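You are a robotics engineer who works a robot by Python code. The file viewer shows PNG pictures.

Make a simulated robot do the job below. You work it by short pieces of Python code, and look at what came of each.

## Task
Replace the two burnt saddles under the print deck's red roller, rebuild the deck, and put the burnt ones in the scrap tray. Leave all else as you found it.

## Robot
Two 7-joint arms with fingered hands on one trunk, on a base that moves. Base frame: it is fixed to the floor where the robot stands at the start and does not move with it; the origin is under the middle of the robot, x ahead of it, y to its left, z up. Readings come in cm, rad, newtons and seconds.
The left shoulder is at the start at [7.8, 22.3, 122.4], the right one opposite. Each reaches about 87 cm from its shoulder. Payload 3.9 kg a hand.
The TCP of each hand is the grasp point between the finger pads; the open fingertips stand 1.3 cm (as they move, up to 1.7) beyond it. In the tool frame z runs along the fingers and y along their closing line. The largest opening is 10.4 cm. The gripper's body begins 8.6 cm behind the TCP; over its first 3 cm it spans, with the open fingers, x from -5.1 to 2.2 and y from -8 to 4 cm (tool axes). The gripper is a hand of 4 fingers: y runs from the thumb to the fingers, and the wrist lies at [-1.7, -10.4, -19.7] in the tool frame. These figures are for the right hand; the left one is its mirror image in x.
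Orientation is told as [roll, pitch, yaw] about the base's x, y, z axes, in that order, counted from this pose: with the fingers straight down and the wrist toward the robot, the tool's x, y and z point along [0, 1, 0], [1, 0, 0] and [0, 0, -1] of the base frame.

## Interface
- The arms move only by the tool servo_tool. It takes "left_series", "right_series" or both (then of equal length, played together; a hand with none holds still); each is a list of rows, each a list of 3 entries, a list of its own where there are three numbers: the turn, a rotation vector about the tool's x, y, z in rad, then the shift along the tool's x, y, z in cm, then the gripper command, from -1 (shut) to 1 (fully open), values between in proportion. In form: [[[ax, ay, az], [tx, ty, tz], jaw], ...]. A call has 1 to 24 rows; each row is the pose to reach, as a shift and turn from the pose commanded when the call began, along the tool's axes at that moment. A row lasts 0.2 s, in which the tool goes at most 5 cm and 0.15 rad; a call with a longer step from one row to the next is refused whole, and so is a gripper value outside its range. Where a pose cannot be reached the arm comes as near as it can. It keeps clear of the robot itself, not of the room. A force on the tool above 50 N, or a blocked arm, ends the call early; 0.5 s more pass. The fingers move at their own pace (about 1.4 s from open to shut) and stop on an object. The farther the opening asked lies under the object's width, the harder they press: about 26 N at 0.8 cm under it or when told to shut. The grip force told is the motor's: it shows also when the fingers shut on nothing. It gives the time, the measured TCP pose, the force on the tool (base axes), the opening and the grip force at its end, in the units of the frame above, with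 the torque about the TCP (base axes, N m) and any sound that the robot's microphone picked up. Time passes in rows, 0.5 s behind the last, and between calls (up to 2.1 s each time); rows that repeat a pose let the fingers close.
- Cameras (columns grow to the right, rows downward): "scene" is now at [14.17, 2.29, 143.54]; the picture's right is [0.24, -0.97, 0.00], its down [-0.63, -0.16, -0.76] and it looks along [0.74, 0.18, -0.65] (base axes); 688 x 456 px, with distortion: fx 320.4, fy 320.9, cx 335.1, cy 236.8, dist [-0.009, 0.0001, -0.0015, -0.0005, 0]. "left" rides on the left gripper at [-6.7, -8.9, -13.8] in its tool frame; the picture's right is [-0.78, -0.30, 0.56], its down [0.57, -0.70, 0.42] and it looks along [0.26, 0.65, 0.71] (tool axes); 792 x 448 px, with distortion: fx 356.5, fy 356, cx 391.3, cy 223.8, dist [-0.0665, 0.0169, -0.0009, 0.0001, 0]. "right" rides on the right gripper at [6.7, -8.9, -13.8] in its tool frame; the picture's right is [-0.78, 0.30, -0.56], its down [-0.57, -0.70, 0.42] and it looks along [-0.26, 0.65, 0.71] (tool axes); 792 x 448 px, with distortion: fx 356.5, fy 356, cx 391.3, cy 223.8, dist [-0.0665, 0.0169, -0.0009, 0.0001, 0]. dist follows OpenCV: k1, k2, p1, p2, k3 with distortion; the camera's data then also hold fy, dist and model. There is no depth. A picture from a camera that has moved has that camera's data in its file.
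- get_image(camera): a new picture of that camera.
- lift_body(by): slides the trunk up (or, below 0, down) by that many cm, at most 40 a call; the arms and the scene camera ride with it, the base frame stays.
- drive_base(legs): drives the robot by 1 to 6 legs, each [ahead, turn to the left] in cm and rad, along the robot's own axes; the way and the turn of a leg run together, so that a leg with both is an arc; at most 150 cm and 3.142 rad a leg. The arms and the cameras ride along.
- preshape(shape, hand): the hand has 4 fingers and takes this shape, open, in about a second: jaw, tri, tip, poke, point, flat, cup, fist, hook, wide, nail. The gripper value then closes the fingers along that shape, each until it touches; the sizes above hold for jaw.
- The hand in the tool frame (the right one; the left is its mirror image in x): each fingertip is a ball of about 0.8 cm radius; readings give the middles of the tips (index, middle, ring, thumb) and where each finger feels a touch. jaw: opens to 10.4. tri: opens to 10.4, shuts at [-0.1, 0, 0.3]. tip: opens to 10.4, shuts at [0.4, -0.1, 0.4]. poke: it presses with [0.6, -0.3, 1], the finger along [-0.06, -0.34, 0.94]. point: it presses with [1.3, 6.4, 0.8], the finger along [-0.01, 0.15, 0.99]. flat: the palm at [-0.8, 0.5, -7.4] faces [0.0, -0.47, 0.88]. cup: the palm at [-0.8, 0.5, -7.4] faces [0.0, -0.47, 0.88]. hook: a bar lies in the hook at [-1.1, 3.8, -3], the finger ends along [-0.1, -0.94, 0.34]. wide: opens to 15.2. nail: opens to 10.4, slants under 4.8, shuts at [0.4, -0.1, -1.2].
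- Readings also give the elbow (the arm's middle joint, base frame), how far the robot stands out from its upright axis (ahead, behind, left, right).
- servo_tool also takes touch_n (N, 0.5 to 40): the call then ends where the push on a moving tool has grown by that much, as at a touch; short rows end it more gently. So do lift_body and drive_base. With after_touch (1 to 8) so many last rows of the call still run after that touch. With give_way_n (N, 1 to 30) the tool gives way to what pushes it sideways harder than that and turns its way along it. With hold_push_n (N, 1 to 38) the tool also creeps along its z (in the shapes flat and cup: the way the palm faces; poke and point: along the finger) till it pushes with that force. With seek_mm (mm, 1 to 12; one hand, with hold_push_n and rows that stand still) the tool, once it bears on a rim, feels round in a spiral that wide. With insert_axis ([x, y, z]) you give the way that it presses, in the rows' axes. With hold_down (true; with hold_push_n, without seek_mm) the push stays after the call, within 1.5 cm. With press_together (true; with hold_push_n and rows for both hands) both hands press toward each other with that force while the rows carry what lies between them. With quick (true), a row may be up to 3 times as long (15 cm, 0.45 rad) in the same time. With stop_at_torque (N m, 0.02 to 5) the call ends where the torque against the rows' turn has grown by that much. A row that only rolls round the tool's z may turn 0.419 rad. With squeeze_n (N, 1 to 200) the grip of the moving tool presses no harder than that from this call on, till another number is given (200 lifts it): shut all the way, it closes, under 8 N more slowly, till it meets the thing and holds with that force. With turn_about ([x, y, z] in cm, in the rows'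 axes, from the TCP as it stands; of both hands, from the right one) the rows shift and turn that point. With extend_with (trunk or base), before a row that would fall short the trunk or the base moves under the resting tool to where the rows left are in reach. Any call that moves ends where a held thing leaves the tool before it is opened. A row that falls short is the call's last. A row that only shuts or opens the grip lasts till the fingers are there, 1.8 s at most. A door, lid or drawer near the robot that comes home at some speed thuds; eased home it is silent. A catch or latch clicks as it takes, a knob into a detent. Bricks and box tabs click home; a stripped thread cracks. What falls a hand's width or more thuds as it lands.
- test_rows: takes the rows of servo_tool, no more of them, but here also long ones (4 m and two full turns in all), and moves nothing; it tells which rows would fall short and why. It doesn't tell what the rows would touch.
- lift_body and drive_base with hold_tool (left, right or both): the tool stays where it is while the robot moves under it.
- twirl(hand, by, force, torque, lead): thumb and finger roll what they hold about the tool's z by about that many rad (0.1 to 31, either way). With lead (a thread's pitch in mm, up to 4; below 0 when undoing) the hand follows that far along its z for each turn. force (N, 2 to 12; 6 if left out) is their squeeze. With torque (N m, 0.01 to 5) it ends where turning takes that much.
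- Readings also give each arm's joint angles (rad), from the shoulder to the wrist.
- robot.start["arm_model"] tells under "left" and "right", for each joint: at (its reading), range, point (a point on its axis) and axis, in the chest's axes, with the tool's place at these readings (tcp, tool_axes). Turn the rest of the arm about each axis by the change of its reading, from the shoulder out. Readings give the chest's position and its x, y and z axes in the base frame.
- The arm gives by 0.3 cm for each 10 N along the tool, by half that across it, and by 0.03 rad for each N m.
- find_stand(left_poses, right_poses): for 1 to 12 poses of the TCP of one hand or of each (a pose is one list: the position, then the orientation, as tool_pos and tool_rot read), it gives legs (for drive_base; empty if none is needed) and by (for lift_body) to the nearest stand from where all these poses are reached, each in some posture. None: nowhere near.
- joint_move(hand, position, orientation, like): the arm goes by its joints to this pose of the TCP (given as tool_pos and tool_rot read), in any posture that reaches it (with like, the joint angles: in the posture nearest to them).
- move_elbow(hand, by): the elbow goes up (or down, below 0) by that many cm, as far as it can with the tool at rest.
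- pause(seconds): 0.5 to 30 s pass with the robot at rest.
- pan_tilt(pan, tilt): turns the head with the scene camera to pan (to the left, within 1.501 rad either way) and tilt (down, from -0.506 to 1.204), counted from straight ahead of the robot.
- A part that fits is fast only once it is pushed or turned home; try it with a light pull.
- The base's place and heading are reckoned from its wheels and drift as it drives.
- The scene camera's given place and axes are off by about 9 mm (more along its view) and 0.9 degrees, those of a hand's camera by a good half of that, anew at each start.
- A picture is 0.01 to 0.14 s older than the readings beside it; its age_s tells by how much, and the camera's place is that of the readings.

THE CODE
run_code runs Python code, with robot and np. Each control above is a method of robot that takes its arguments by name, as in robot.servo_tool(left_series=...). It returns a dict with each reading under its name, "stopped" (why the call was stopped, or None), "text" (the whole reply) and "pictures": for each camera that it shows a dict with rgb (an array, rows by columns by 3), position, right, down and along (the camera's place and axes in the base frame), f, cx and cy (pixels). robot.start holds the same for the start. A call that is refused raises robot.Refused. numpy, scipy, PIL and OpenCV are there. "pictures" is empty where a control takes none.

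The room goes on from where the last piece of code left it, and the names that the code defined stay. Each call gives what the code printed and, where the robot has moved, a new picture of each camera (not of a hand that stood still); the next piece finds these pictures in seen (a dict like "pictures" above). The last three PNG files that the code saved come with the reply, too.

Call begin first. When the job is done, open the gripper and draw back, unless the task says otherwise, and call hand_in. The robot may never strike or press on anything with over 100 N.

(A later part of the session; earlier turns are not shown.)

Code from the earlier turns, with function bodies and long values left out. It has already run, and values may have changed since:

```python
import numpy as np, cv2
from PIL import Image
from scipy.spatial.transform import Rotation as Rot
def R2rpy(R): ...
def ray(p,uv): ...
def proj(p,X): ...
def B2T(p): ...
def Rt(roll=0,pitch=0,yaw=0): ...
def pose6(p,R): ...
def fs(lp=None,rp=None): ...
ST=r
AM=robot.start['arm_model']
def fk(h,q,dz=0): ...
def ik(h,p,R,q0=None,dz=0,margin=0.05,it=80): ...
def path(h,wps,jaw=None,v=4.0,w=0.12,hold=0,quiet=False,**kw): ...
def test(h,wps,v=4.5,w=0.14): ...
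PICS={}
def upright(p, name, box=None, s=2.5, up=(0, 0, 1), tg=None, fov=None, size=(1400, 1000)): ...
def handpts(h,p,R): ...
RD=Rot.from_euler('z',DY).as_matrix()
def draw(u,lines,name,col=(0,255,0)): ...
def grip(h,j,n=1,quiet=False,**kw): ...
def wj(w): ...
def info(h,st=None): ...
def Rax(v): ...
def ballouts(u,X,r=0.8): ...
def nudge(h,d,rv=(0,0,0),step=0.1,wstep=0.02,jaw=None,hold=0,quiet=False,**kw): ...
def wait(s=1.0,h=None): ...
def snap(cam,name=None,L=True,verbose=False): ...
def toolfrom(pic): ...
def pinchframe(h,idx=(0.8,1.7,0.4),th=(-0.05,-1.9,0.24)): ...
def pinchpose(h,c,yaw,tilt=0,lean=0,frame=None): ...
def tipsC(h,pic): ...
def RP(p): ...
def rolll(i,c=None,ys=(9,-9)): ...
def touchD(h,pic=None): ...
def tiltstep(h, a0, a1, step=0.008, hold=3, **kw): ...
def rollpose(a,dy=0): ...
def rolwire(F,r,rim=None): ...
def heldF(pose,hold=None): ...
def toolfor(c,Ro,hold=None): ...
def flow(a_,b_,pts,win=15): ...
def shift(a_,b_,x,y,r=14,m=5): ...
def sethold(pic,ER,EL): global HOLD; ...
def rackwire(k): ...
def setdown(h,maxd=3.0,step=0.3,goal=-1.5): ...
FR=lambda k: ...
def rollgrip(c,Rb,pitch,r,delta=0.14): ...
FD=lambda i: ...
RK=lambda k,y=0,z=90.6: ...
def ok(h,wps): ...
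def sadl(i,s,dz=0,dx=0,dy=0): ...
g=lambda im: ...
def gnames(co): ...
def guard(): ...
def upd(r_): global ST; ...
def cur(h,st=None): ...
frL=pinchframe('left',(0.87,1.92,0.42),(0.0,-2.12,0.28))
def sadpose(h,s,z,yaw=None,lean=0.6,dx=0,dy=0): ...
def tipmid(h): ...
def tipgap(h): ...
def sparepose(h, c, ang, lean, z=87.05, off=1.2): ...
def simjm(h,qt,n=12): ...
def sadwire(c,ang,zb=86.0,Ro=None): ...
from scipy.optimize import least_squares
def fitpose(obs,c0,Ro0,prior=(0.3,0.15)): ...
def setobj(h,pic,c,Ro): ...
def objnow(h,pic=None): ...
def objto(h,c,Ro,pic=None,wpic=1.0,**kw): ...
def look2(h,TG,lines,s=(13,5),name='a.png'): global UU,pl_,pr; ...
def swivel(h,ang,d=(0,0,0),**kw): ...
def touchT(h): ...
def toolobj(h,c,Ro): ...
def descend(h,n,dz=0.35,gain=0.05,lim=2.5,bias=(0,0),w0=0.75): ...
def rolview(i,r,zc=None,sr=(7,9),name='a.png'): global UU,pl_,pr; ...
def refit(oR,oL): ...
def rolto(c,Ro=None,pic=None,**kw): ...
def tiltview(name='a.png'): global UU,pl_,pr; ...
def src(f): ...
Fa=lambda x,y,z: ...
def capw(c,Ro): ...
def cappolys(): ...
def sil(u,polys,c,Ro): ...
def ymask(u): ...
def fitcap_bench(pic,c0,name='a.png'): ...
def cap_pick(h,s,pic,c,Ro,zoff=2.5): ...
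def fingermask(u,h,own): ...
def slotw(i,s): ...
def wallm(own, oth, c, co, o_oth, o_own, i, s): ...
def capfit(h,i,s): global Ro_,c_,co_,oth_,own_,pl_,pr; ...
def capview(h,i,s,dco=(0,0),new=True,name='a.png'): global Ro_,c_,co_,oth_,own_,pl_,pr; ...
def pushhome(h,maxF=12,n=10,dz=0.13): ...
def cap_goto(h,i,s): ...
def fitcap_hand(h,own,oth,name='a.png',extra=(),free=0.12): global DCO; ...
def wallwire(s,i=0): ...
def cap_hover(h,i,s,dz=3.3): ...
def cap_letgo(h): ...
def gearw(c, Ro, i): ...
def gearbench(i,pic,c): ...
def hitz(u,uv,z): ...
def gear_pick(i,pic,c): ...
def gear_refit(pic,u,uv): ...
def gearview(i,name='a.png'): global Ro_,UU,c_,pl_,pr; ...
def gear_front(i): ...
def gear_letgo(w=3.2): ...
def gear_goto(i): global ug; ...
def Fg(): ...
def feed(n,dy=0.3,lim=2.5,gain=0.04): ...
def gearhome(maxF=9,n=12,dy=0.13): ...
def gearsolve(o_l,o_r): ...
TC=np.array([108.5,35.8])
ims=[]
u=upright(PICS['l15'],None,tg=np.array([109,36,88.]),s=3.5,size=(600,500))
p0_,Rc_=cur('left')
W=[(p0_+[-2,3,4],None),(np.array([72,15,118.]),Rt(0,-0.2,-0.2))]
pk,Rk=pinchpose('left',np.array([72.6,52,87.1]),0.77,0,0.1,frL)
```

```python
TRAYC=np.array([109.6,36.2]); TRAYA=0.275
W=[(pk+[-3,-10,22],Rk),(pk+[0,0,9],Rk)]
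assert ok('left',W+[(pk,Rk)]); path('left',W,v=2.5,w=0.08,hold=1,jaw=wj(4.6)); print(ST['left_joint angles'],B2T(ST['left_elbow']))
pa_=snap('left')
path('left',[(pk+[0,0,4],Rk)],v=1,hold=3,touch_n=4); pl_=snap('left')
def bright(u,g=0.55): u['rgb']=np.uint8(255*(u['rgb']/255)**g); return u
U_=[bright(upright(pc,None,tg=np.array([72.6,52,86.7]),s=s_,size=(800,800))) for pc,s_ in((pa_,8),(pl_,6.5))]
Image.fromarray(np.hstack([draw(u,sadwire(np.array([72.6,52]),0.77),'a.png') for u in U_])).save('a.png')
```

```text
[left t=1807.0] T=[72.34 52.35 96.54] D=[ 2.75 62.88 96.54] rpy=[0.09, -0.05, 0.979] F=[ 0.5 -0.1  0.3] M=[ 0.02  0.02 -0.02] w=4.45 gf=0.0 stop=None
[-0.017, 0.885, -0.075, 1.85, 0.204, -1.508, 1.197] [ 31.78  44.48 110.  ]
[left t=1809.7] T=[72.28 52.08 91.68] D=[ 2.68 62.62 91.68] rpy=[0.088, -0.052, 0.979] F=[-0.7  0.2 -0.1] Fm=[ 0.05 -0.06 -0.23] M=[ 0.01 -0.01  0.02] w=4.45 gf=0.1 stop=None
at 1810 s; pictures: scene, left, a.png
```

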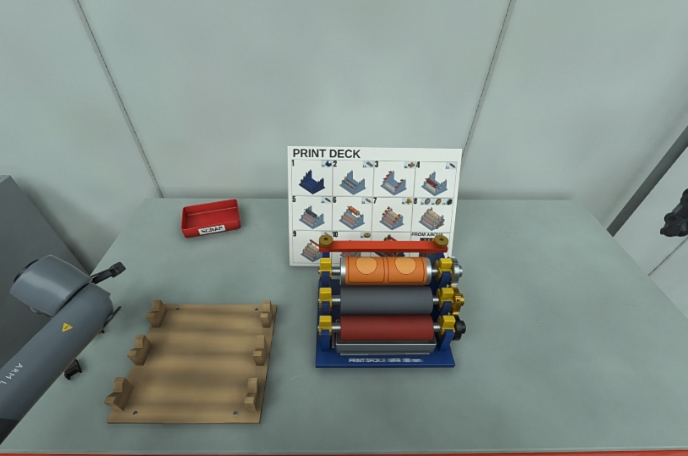

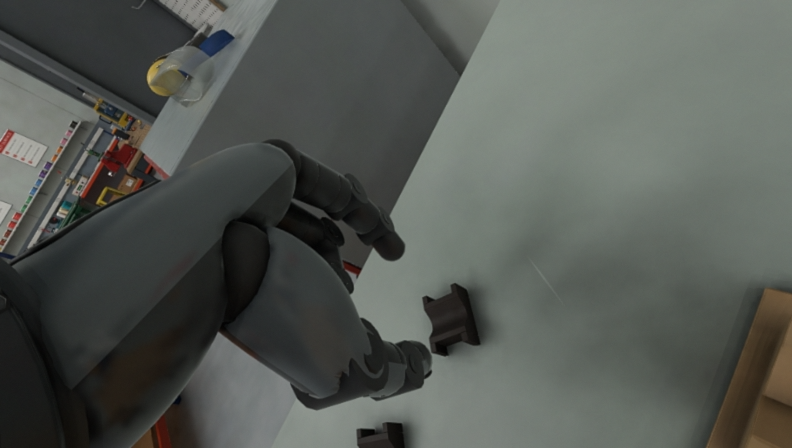

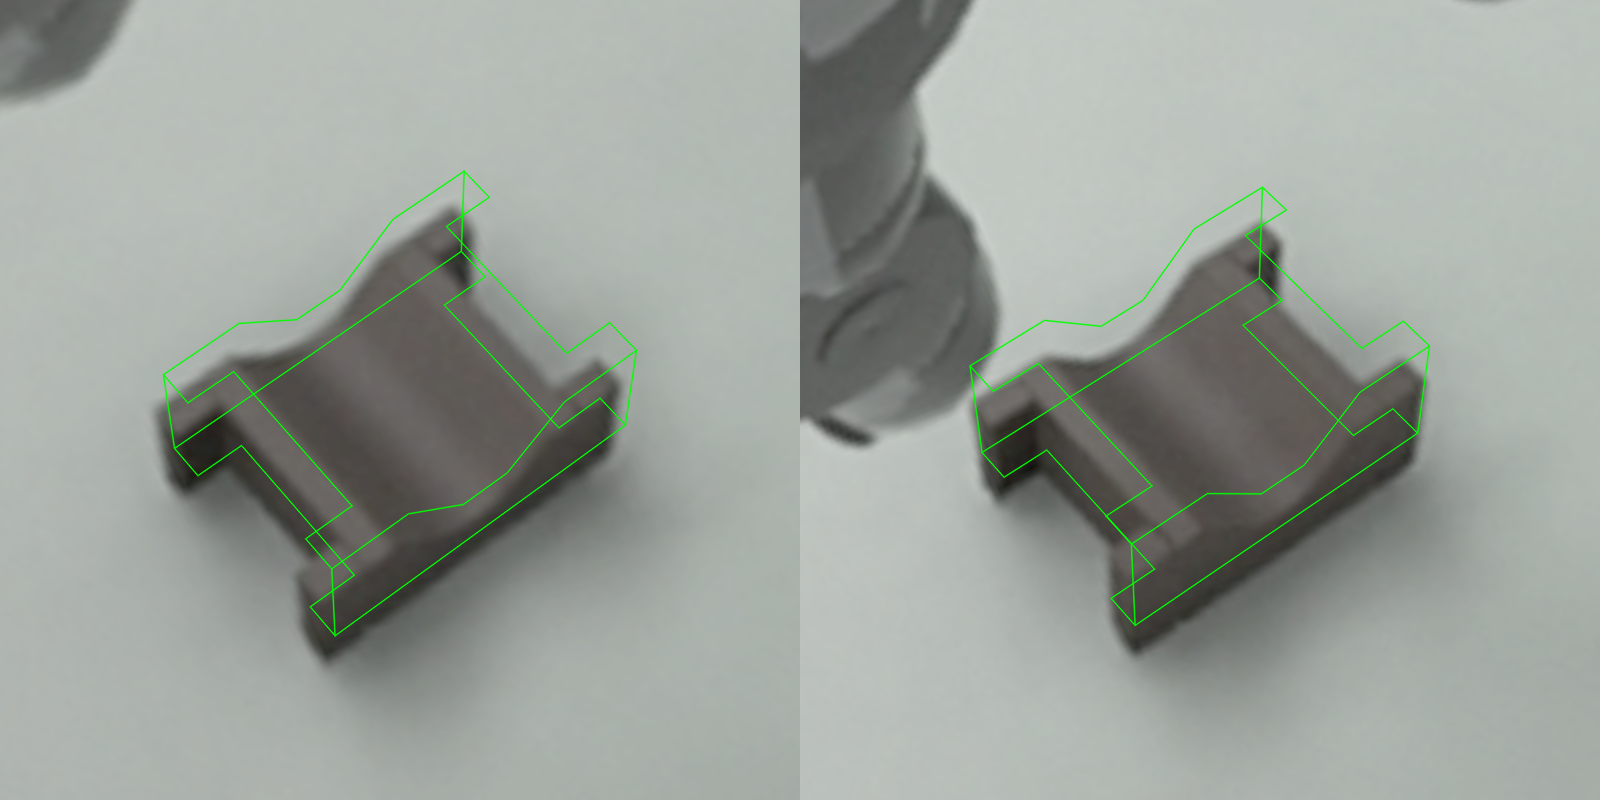

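```python
def sadfit(u,pts,c0,a0):
    X_=np.array([(-1.7,1.2,1.4),(1.7,1.2,1.4),(-1.7,-1.2,0),(1.7,-1.2,0)])
    f_=lambda x:(proj(u,np.r_[x[:2],86.0]+X_@Rax([0,0,x[2]]).T)-np.array(pts)).ravel()
    s_=least_squares(f_,np.r_[c0,a0]); print(s_.x.round(3).tolist(),s_.fun.round(0)); return s_.x[:2],s_.x[2]
def sad_down(c,a,pic):
    p,R=pinchpose('left',np.r_[c,87.05],a,0,0.1,frL); pc,Rc=toolfrom(pic)
    X=tipsC('left',pic); mid_t=(np.array(ST['left_fingertips'])[0]+np.array(ST['left_fingertips'])[3])/2
    p=np.r_[c,87.05]-R@mid_t
    nudge('left',RD.T@(p-pc)+[0,0,1.3],rv=RD.T@Rot.from_matrix(R@Rc.T).as_rotvec(),step=0.25,hold=2,touch_n=3,quiet=True); assert not ST['stopped']
    pic=snap('left'); X=tipsC('left',pic); m=(X[0]+X[3])/2; print(X[0],X[3])
    nudge('left',RD.T@np.r_[(c-m[:2])*0.8,-0.6],step=0.1,hold=1,touch_n=2.5,quiet=True)
    if not ST['stopped']: nudge('left',(0,0,-1.3),step=0.05,touch_n=2.5,quiet=True)
    wait(0.6,'left'); p_,R_=cur('left'); print([None if t is None else (p_+R_@np.array(t)).round(2) for t in (ST.get('left_touch') or [])])
    pic=snap('left'); X=tipsC('left',pic); print(X[0],X[3],(X[0]+X[3])[:2]/2-c)
    u=bright(upright(pic,None,tg=np.r_[c,87],s=5,size=(1000,800))); draw(u,ballouts(u,X[[0,3]])+sadwire(c,a),'a.png'); return pic
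cS,aS=sadfit(U_[1],[(171,402),(462,224),(335,657),(615,462)],[72.6,52],0.77)
pl_=sad_down(cS,aS,pl_)
```

```text
[72.639, 51.627, 0.776] [-4. -2. -1. -7.  0.  5.  4.  2.]
[74.64 53.87 88.37] [70.54 49.31 88.24]
   >> stopped in row 13 (left hand): the force on the tool changed by as much as was asked; the commanded pose now lies on the row's line, as far along as the tool got
[left t=1818.7] T=[72.3  51.96 87.48] D=[ 2.7  62.5  87.48] rpy=[0.094, -0.06, 0.98] F=[-0.4  0.5  1.6] Fm=[0.11 0.51 1.47] M=[-0.02 -0.03 -0.04] w=4.49 gf=0.2 stop=None
[None, None, None, array([70.58, 48.81, 85.94])]
[74.63 53.94 87.29] [70.53 49.43 87.18] [-0.06  0.06]
at 1819 s; pictures: scene, left, a.png
```

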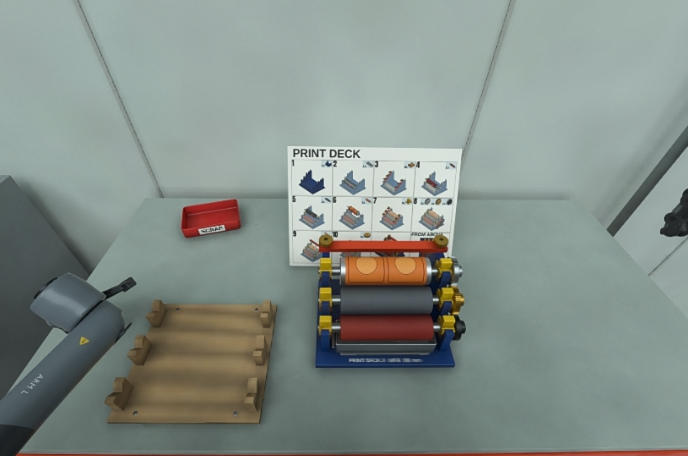

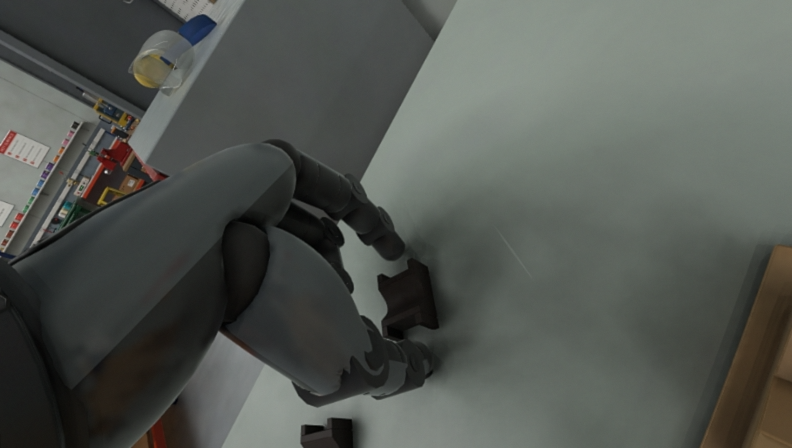

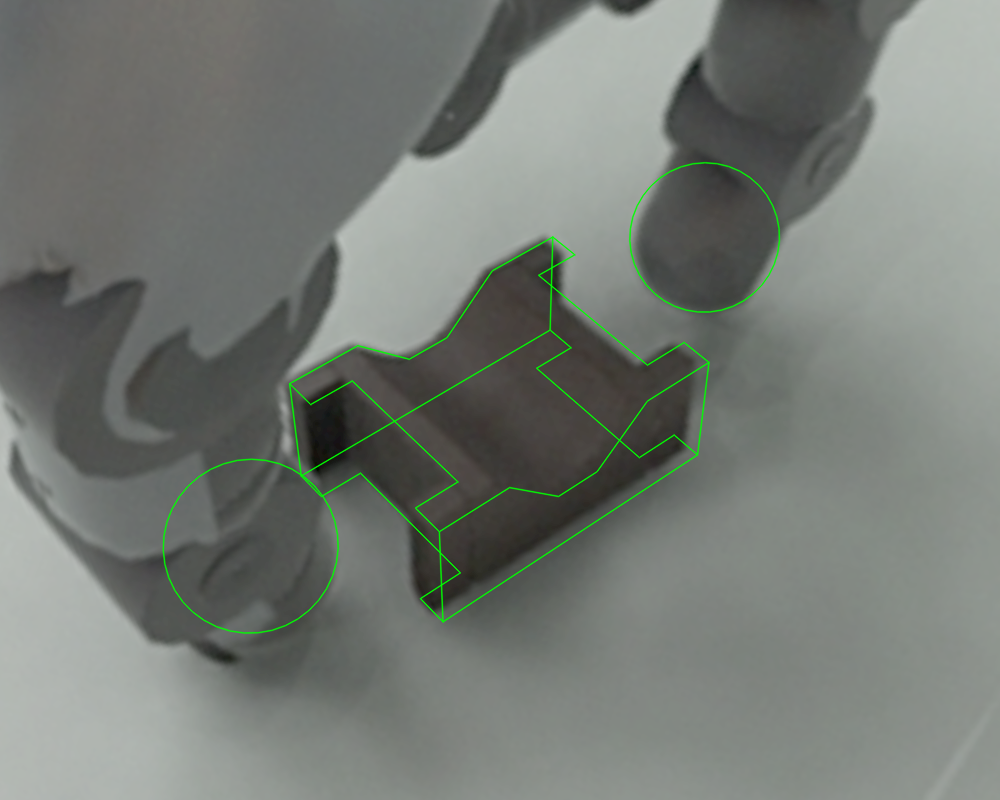

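```python
def sad_close(a,dip=0.025):
    ax=RD.T@np.array([-np.sin(a),np.cos(a),0])
    nudge('left',(0,0,-0.03),rv=ax*dip,step=0.05,wstep=0.008,hold=2,jaw=wj(3.9))
    nudge('left',(0,0,-0.08),step=0.05,jaw=-1,hold=6,squeeze_n=7)
    grip('left',-1,n=4,squeeze_n=13)
    p_,R_=cur('left'); print([None if t is None else (p_+R_@np.array(t)).round(2) for t in (ST.get('left_touch') or [])],tipgap('left'))
    pic=snap('left'); X=tipsC('left',pic); print(X[0],X[3])
    u1=bright(upright(pic,None,tg=(X[0]+X[3])/2,s=5.5,size=(800,800)))
    nudge('left',(0,0,0.3),step=0.08,hold=2,quiet=True); nudge('left',(0,0,2.5),step=0.25,hold=4); print(tipgap('left'),ST.get('left_touch'))
    pic=snap('left'); X=tipsC('left',pic); u2=bright(upright(pic,None,tg=(X[0]+X[3])/2,s=5.5,size=(800,800)))
    Image.fromarray(np.hstack([u1['rgb'],u2['rgb']])).save('a.png'); return pic
pl_=sad_close(aS)
```

```text
[left t=1820.2] T=[72.32 52.13 87.47] D=[ 2.73 62.67 87.47] rpy=[0.098, -0.033, 0.979] F=[-0.1 -0.4  0. ] Fm=[ 0.27 -0.23 -0.37] M=[-0.05  0.01 -0.01] w=3.93 gf=0.1 stop=None
[left t=1822.8] T=[72.24 52.13 87.53] D=[ 2.64 62.67 87.53] rpy=[0.098, -0.033, 0.979] F=[-0.4 -0.6  0.7] Fm=[-0.14  0.02  0.58] M=[ 0.03  0.02 -0.03] w=1.98 gf=6.9 stop=None
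[left t=1823.6] T=[72.25 52.12 87.51] D=[ 2.65 62.66 87.51] rpy=[0.098, -0.033, 0.979] F=[-0.3 -0.4  0.3] Fm=[-0.28  0.15 -0.1 ] M=[ 0.02 -0.01 -0.02] w=1.97 gf=12.9 stop=None
   tips [[-0.85, 1.49, 0.43], [1.16, -0.21, -5.71], [3.01, -0.48, -6.45], [0.12, -1.83, 0.32]]
[array([73.41, 52.72, 87.15]), None, None, array([71.54, 50.98, 87.17])] 3.4605490893787363
[73.77 52.88 87.  ] [71.12 50.65 87.09]
[left t=1827.8] T=[72.36 52.   90.11] D=[ 2.76 62.54 90.11] rpy=[0.098, -0.033, 0.979] F=[-0.2 -0.7 -0.5] Fm=[-0.08  0.05 -0.63] M=[-0.03  0.05 -0.01] w=1.97 gf=13.1 stop=None
3.34894013084737 [[-0.65, 1.1, 0.31], None, None, [-0.02, -1.32, 0.31]]
at 1828 s; pictures: scene, left, a.png
```

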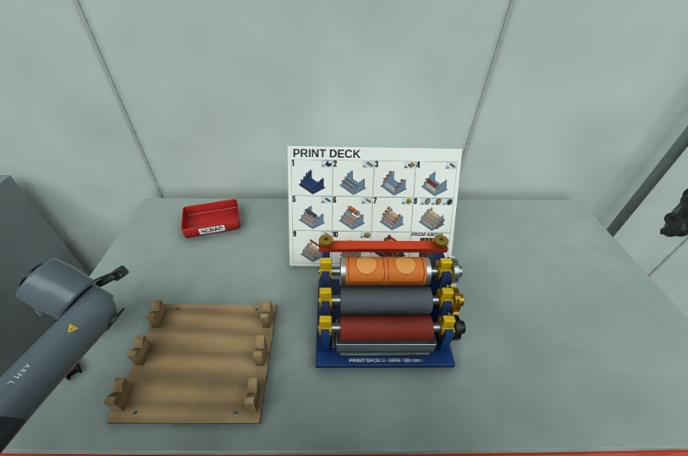

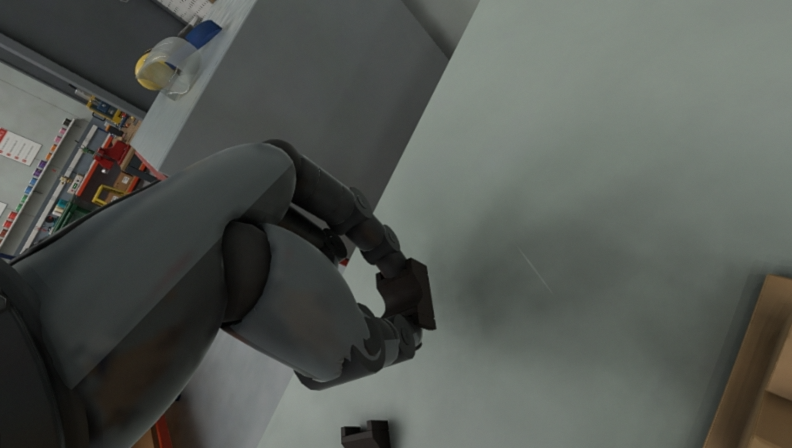

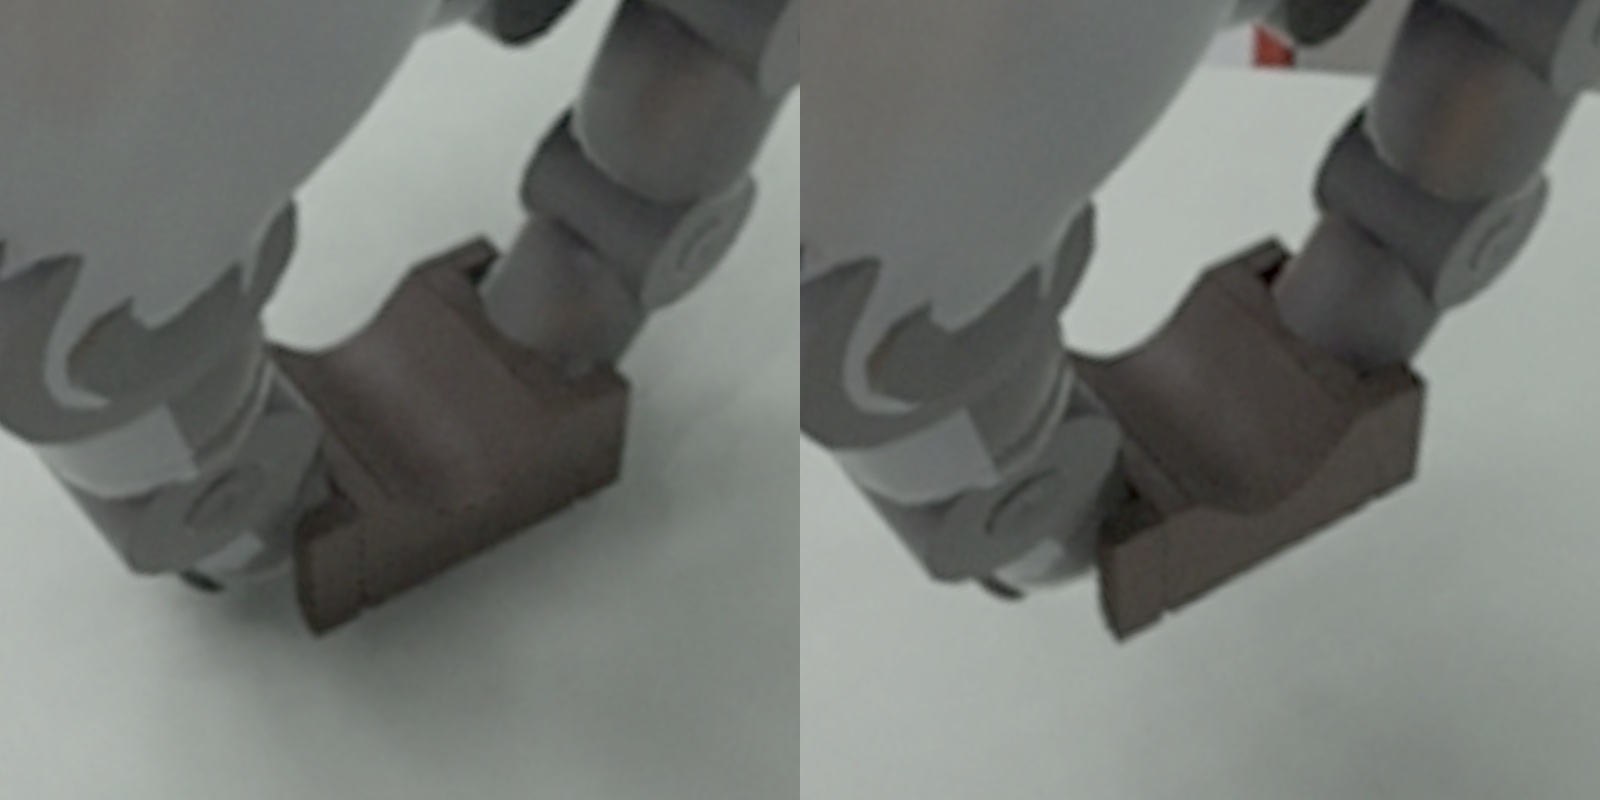

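```python
eT=np.array([np.cos(TRAYA),np.sin(TRAYA)]); nT=np.array([-eT[1],eT[0]])
spots=[TRAYC+0.8*eT+2.8*nT,TRAYC+0.8*eT-2.6*nT]; print(spots)
print(ST['chest position'])
q00=np.array([1.21,0.43,-0.59,0.37,0.27,-0.68,0.87])
for yaw in (0.1,0.3,0.5,0.7):
  for tilt,lean in ((-0.3,0.0),(-0.3,0.2),(-0.3,-0.2),(-0.42,0.0)):
    out=[]
    for sp in spots:
        ps,Rs=pinchpose('left',np.r_[sp,87.9],yaw,tilt,lean,frL)
        for dz in (-19,-25):
            q,e1,e2=ik('left',ps,Rs,q0=q00,dz=dz); out.append((round(q[3],2),round(e1+30*e2,1)))
    print(yaw,tilt,lean,[(float(a),float(b)) for a,b in out])
```

```text
[array([109.61,  39.11]), array([111.08,  33.91])]
[21.08, 6.07, 128.81]
0.1 -0.3 0.0 [(0.36, 0.3), (0.31, 0.0), (0.46, 1.3), (0.36, 0.2)]
0.1 -0.3 0.2 [(0.35, 0.0), (0.25, 0.0), (0.49, 1.7), (0.36, 0.2)]
0.1 -0.3 -0.2 [(0.17, 3.0), (0.48, 1.1), (0.52, 3.0), (0.26, 1.3)]
0.1 -0.42 0.0 [(0.51, 0.0), (0.64, 0.0), (0.36, 0.0), (0.56, 0.0)]
0.3 -0.3 0.0 [(0.36, 0.3), (0.31, 0.0), (0.55, 2.3), (0.43, 0.5)]
0.3 -0.3 0.2 [(0.45, 2.4), (0.43, 0.6), (0.38, 3.1), (0.43, 2.9)]
0.3 -0.3 -0.2 [(0.36, 0.1), (0.28, 0.0), (0.38, 0.5), (0.34, 0.0)]
0.3 -0.42 0.0 [(0.43, 0.0), (0.58, 0.0), (0.25, 0.0), (0.44, 0.0)]
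0.5 -0.3 0.0 [(0.43, 2.5), (0.46, 0.9), (0.38, 3.1), (0.41, 2.8)]
0.5 -0.3 0.2 [(0.38, 3.9), (0.38, 3.2), (0.38, 5.4), (0.38, 4.6)]
0.5 -0.3 -0.2 [(0.33, 0.0), (0.28, 0.0), (0.45, 0.9), (0.36, 0.0)]
0.5 -0.42 0.0 [(0.29, 0.0), (0.35, 0.0), (0.25, 3.0), (0.35, 0.0)]
0.7 -0.3 0.0 [(0.38, 3.8), (0.44, 3.7), (0.38, 5.1), (0.38, 4.5)]
0.7 -0.3 0.2 [(0.38, 6.5), (0.38, 5.8), (0.38, 8.0), (0.38, 7.3)]
0.7 -0.3 -0.2 [(0.47, 1.1), (0.36, 0.1), (0.41, 3.0), (0.15, 1.9)]
0.7 -0.42 0.0 [(0.1, 3.1), (0.18, 1.5), (0.1, 4.5), (0.08, 2.7)]
at 1828 s; pictures: none, as the robot has not moved
```

```python
spots=[TRAYC+0.6*eT+2.6*nT,TRAYC+0.6*eT-2.4*nT]
ps,Rs=pinchpose('left',np.r_[spots[0],87.9],0.33,-0.34,-0.12,frL)
p0_,Rc_=cur('right'); W=[(p0_+[-2,0,6],None)]; assert ok('right',W); path('right',W,v=2,hold=1,quiet=True); print(ST['right_joint angles'],B2T(ST['right_elbow']))
p0_,Rc_=cur('left')
W=[(p0_+[0,0,10],None),(np.array([84,44,112.]),Rs),(np.array([104,38.5,122.]),Rs)]
assert ok('left',W); path('left',W,v=1.8,w=0.05,hold=2); print(ST['left_joint angles'],B2T(ST['left_elbow']),tipgap('left'),ST['chest position'])
```

```text
[-0.122, 1.073, 1.073, 2.251, 1.728, -1.726, 0.257] [ 27.86 -48.73 117.21]
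[left t=1837.0] T=[104.07  38.52 122.19] D=[ 34.35  48.79 122.19] rpy=[-0.201, -0.338, 0.553] F=[-0.1 -0.2 -1.2] Fm=[ 0.27 -0.18 -0.65] M=[-0.02 -0.   -0.01] w=1.97 gf=13.1 stop=None
[1.04, 0.719, -0.387, 1.094, 0.347, -1.126, 0.874] [ 55.44  35.54 122.1 ] 3.34894013084737 [21.21, 6.07, 128.67]
at 1837 s; pictures: scene, right, left
```

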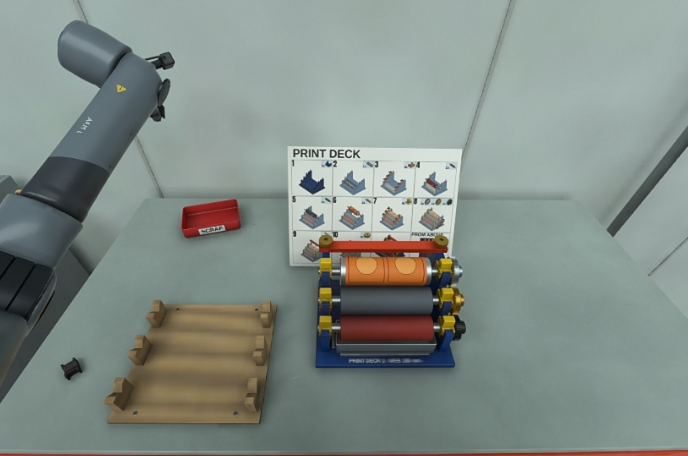

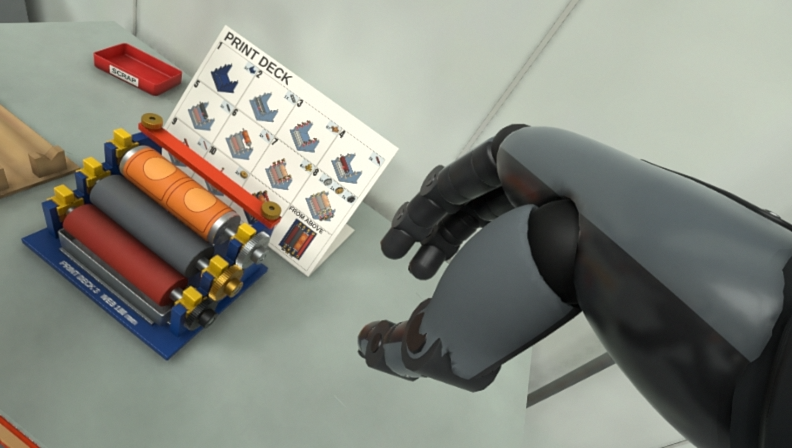

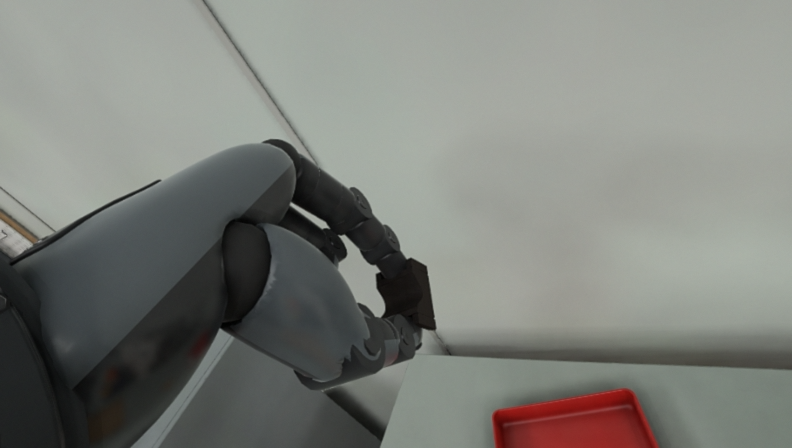

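```python
upd(robot.move_elbow(hand='left',by=8)); print(ST['left_joint angles'],B2T(ST['left_elbow']))
upd(robot.lift_body(by=-22)); info('left'); info('right'); print(ST['chest position'],B2T(ST['left_elbow']),B2T(ST['right_elbow']),tipgap('left'))
test('left',[(ps+[-1,0,8],Rs),(ps+[0,0,4],Rs),(ps,Rs)])
pl_=snap('left','t_above')
TRIM=[np.array([np.r_[TRAYC+a_*eT+b_*nT,89.1] for a_,b_ in[(-5.2,7.8),(-5.2,-7.8),(5.2,-7.8),(5.2,7.8),(-5.2,7.8)]])]
u=upright(pl_,None,tg=np.r_[TRAYC,89],s=2.5,size=(1100,800)); draw(u,TRIM,'a.png');
```

```text
[1.306, 1.07, -1.133, 1.187, 0.785, -0.939, 1.229] [ 53.4   40.51 130.21]
[left t=1841.8] T=[104.02  38.46 100.13] D=[ 34.31  48.73 100.13] rpy=[-0.201, -0.338, 0.554] F=[-0.5 -0.6 -1.1] M=[0.02 0.02 0.01] w=1.97 gf=12.6 stop=None
[right t=1841.8] T=[ 60.11 -41.85 108.04] D=[-10.29 -31.2  108.04] rpy=[0.199, -0.197, 0.205] F=[-0.1  0.   0.5] M=[0.   0.01 0.  ] w=3.61 gf=0.0 stop=None
[21.19, 6.04, 106.38] [ 53.47  40.38 108.54] [ 27.77 -49.39  95.13] 3.34894013084737
every row is in reach
left fingertips at the last pose, as now bent (base frame): [[95.8, 68.5, 88.4], [91.1, 68.0, 93.1], [89.4, 69.0, 93.3], [93.1, 66.7, 87.2]]
at 1842 s; pictures: scene, right, left, a.png
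```

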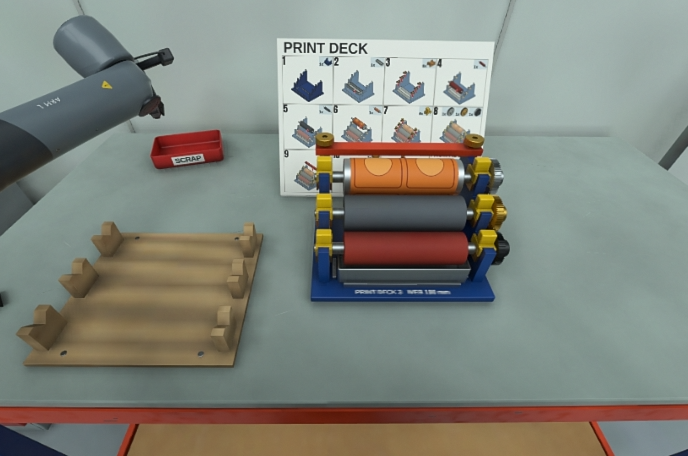

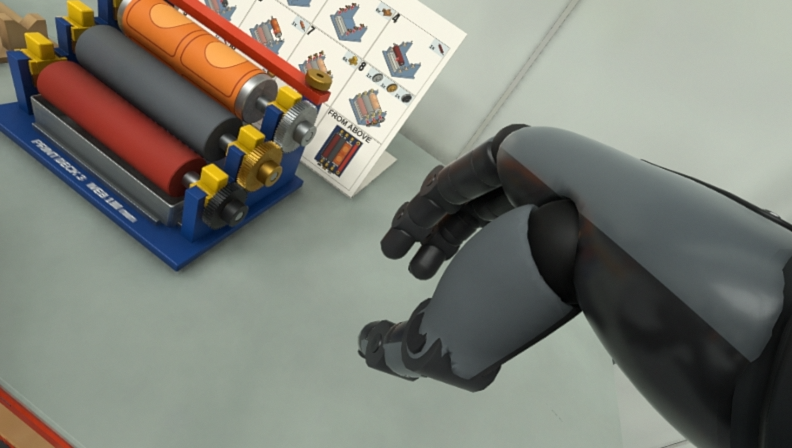

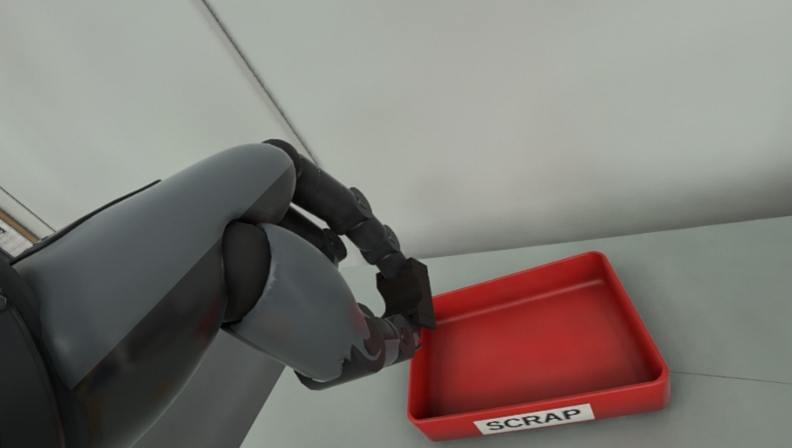

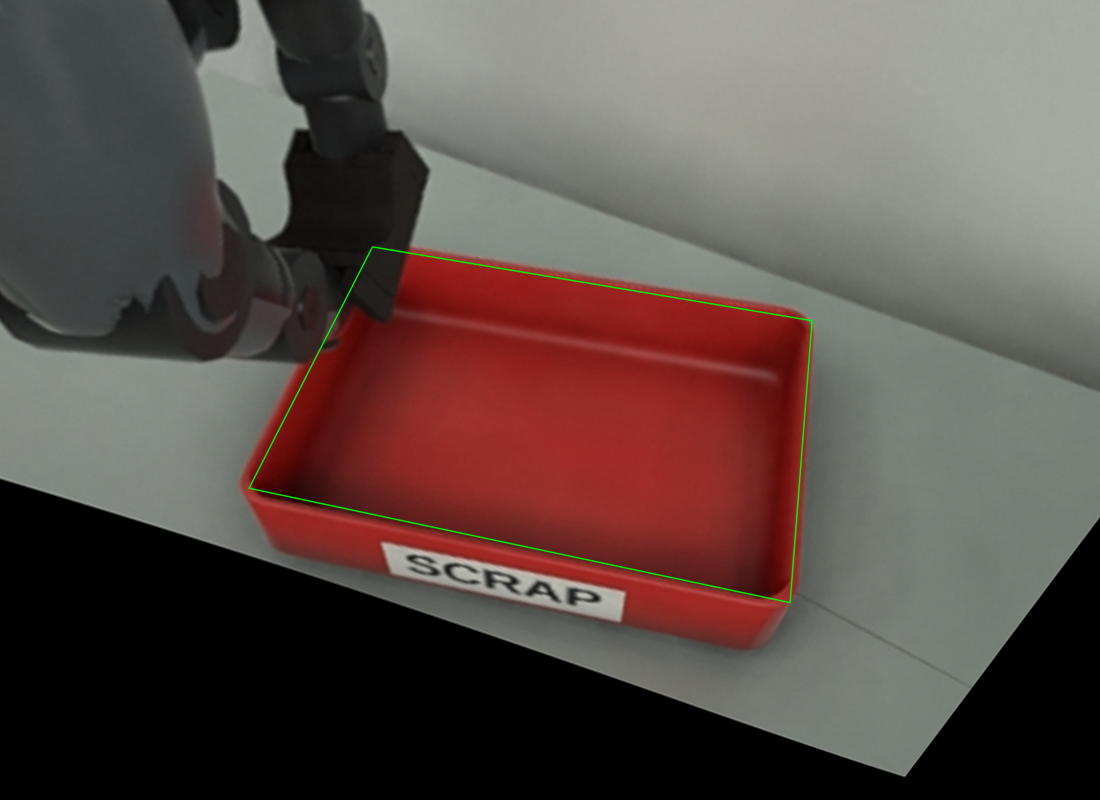

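```python
path('left',[(ps+[-1,0,8],Rs),(ps+[0,0,3.5],Rs)],v=1.0,hold=3,touch_n=4); print(ST['left_joint angles'],B2T(ST['left_elbow']),ST['chest position'])
assert not ST['stopped']
nudge('left',(0,0,-2.2),step=0.15,touch_n=2,hold=2)
if not ST['stopped']: nudge('left',(0,0,-1.6),step=0.07,touch_n=1.5)
wait(0.6,'left'); p_,R_=cur('left'); print([None if t is None else (p_+R_@np.array(t)).round(2) for t in (ST.get('left_touch') or [])],ST['left_joint angles'],B2T(ST['left_elbow']))
pl_=snap('left'); X=tipsC('left',pl_); print(X[0],X[3])
u=bright(upright(pl_,None,tg=np.r_[spots[0],88],s=3,size=(1100,800)),0.7); draw(u,TRIM,'a.png');
```

```text
[left t=1846.7] T=[109.31  39.22  91.64] D=[39.6  49.45 91.64] rpy=[-0.201, -0.338, 0.554] F=[ 0.8 -0.3 -0.5] Fm=[-0.    0.09 -0.45] M=[-0.    0.02 -0.01] w=1.97 gf=13.1 stop=None
[1.295, 0.763, -1.18, 0.686, 0.782, -0.696, 1.129] [ 57.35  33.87 104.8 ] [21.22, 6.05, 106.37]
[left t=1850.3] T=[109.38  39.42  89.42] D=[39.68 49.64 89.42] rpy=[-0.201, -0.338, 0.554] F=[-0.3 -0.   0.3] Fm=[ 0.36  0.39 -0.86] M=[0.   0.   0.01] w=1.97 gf=13.0 stop=None
   >> stopped in row 18 (left hand): the force on the tool changed by as much as was asked; the commanded pose now lies on the row's line, as far along as the tool got
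[left t=1854.4] T=[109.27  39.24  88.27] D=[39.56 49.47 88.27] rpy=[-0.201, -0.338, 0.554] F=[ 0.6 -0.5 -0.5] M=[0. 0. 0.] w=1.98 gf=13.2 stop=stopped in row 18 (left hand): the force on the tool changed by as much as was asked; the commanded pose now lies on the row's line, as far along as the tool got
[left t=1855.0] T=[109.26  39.25  88.27] D=[39.56 49.48 88.27] rpy=[-0.201, -0.338, 0.554] F=[-1.5 -0.3  0.2] Fm=[-0.28 -0.21  0.41] M=[ 0.01  0.03 -0.01] w=1.98 gf=12.8 stop=None
[array([110.6 ,  39.21,  88.37]), None, None, array([108.45,  38.46,  87.64])] [1.258, 0.717, -1.185, 0.623, 0.75, -0.639, 1.152] [ 57.47  32.75 103.38]
[110.95  39.27  88.59] [107.92  38.43  87.44]
at 1855 s; pictures: scene, left, a.png
```

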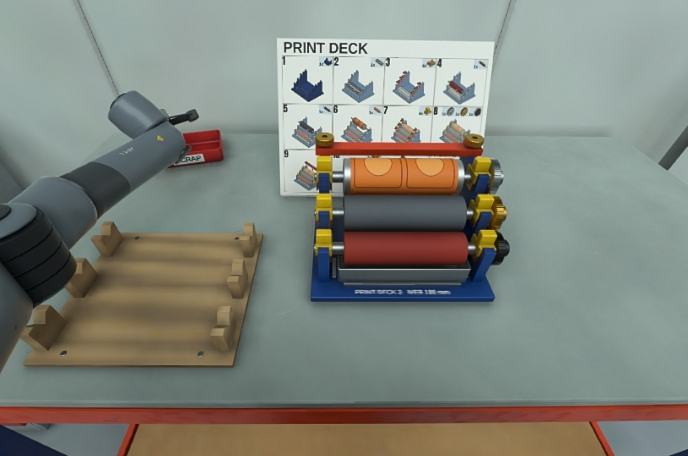

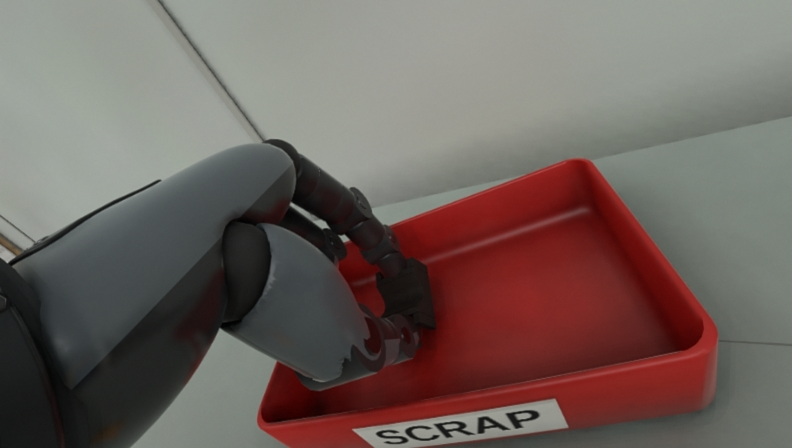

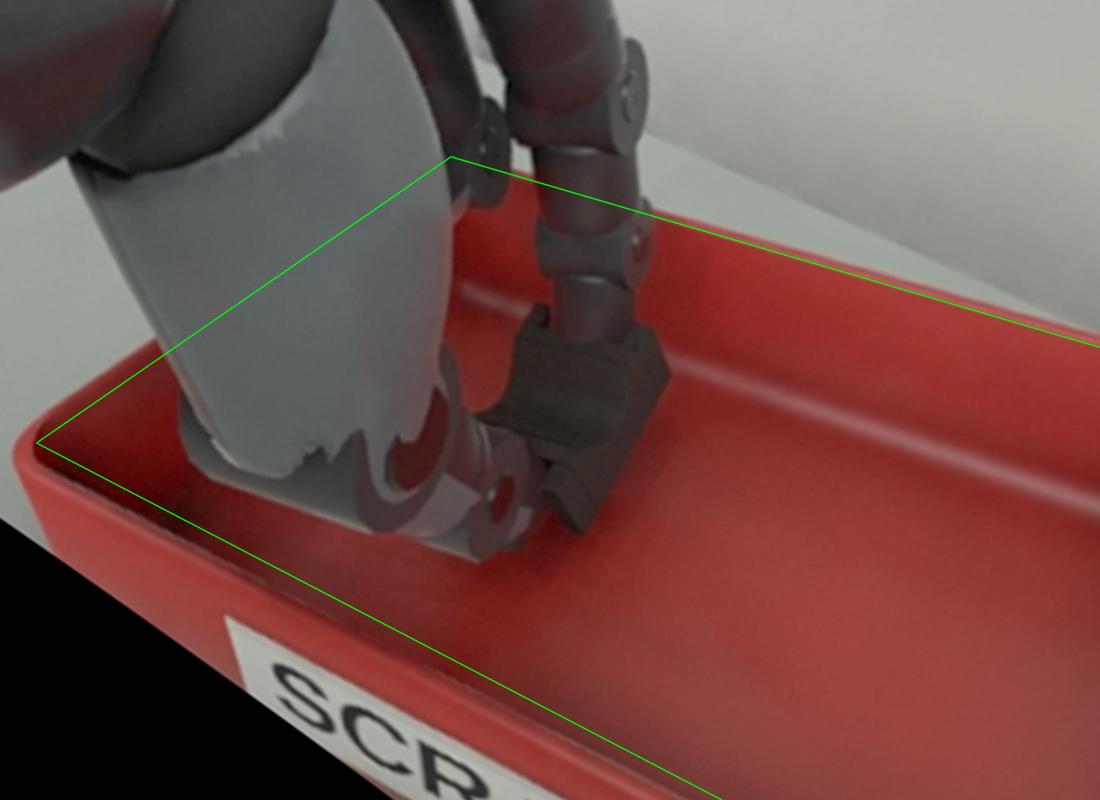

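```python
print(ST['left_grip_width'], tipgap('left'))
nudge('left',(0,0,0.08),step=0.05,hold=1)
grip('left',wj(3.2),n=4); print(tipgap('left'),ST.get('left_touch'), ST['text'][-300:])
pl_=snap('left'); X=tipsC('left',pl_)
u=bright(upright(pl_,None,tg=(X[0]+X[3])/2,s=3.5,size=(1000,800))); draw(u,[TRIM],'a.png')
```

```text
1.98 3.34894013084737
[left t=1855.7] T=[109.14  39.27  88.5 ] D=[39.43 49.49 88.5 ] rpy=[-0.201, -0.338, 0.554] F=[ 0.8  0.6 -0.4] M=[ 0.05 -0.02 -0.01] w=1.97 gf=13.1 stop=None
[left t=1857.4] T=[109.25  39.22  88.53] D=[39.55 49.45 88.53] rpy=[-0.201, -0.338, 0.554] F=[-0.4  0.7  1.9] Fm=[-0.    0.03  0.05] M=[-0.01 -0.01  0.01] w=3.24 gf=0.1 stop=None
   tips [[-0.86, 2.25, 0.38], [1.06, -0.45, -4.63], [3.01, -0.63, -5.4], [-0.04, -2.39, 0.32]]
4.712281825188303 [None, None, None, [0.53, -2.62, 1.28]] vel left (down, up): [-51.6, 42.4]
robot x, y, heading: [21.09, 6.13, 0.283]
stands out: [91.0, 23.5, 45.2, 55.6]
chest position: [21.2, 6.03, 106.37]
chest axes: [[0.9615, 0.275, 0.0], [-0.275, 0.9615, 0.0001], [0.0001, -0.0001, 1.0]]
head pan, tilt: [0.0, 0.75]
stops so far: 1, the hardest at 53 N
at 1857 s; pictures: scene, left, a.png
```

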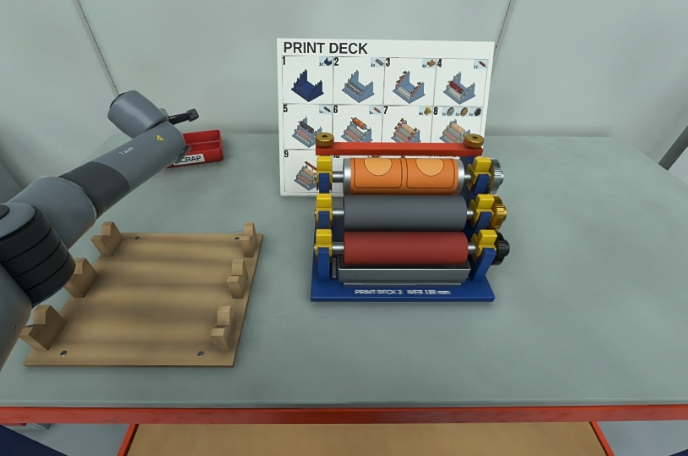

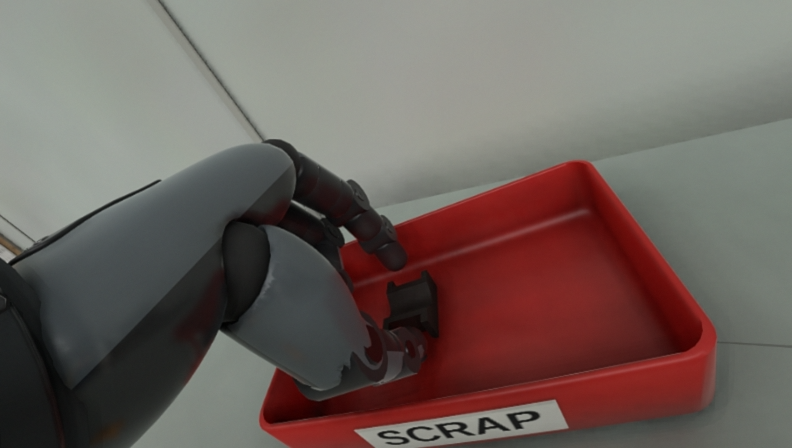

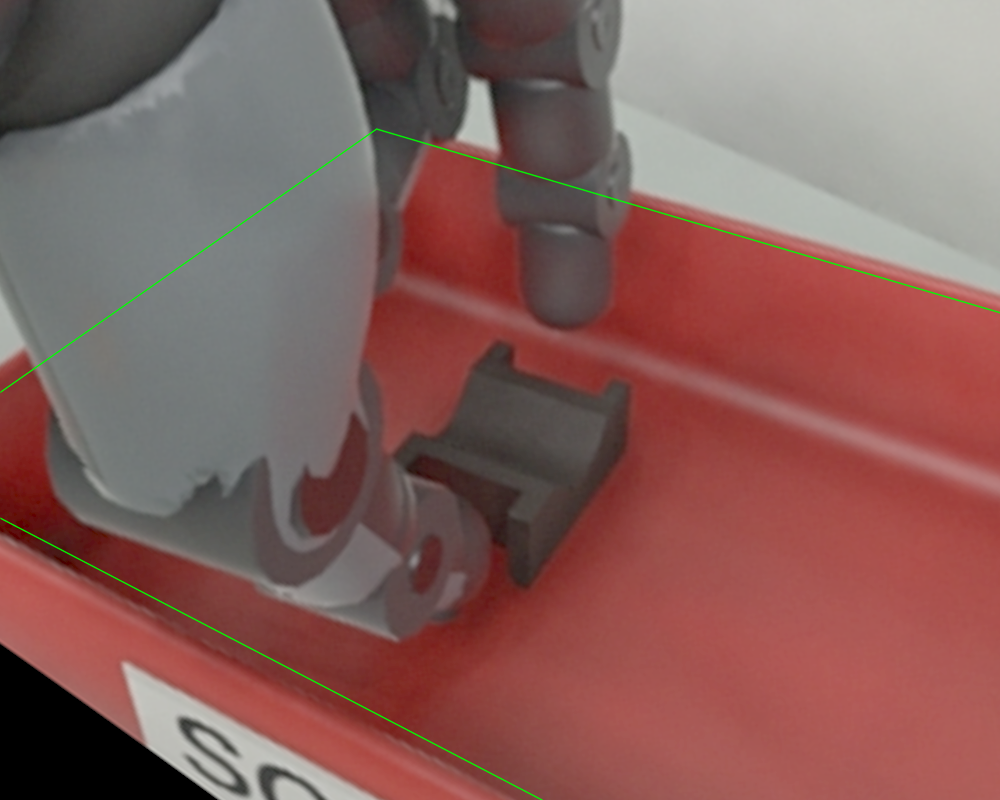

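```python
p,R=cur('left')
nudge('left',(0,0,1.0),step=0.15,touch_n=3)
if not ST['stopped']:
    nudge('left',RD.T@np.array([-0.6,0,7.0]),step=0.5,touch_n=4)
print(ST.get('left_touch'))
pl_=snap('left')
u=bright(upright(pl_,None,tg=np.r_[TRAYC[:2],87],s=2.5,size=(1000,800))); draw(u,[TRIM],'a.png')
```

```text
[left t=1859.3] T=[109.27  39.46  89.51] D=[39.56 49.68 89.51] rpy=[-0.2, -0.338, 0.554] F=[ 0.4 -0.3 -0.1] M=[ 0.02  0.02 -0.05] w=3.07 gf=0.1 stop=None
[left t=1862.7] T=[108.73  39.32  96.37] D=[39.02 49.55 96.37] rpy=[-0.201, -0.339, 0.554] F=[-0.5 -0.6 -0.1] M=[-0.03  0.02 -0.01] w=3.07 gf=0.0 stop=None
None
at 1863 s; pictures: scene, left, a.png
```

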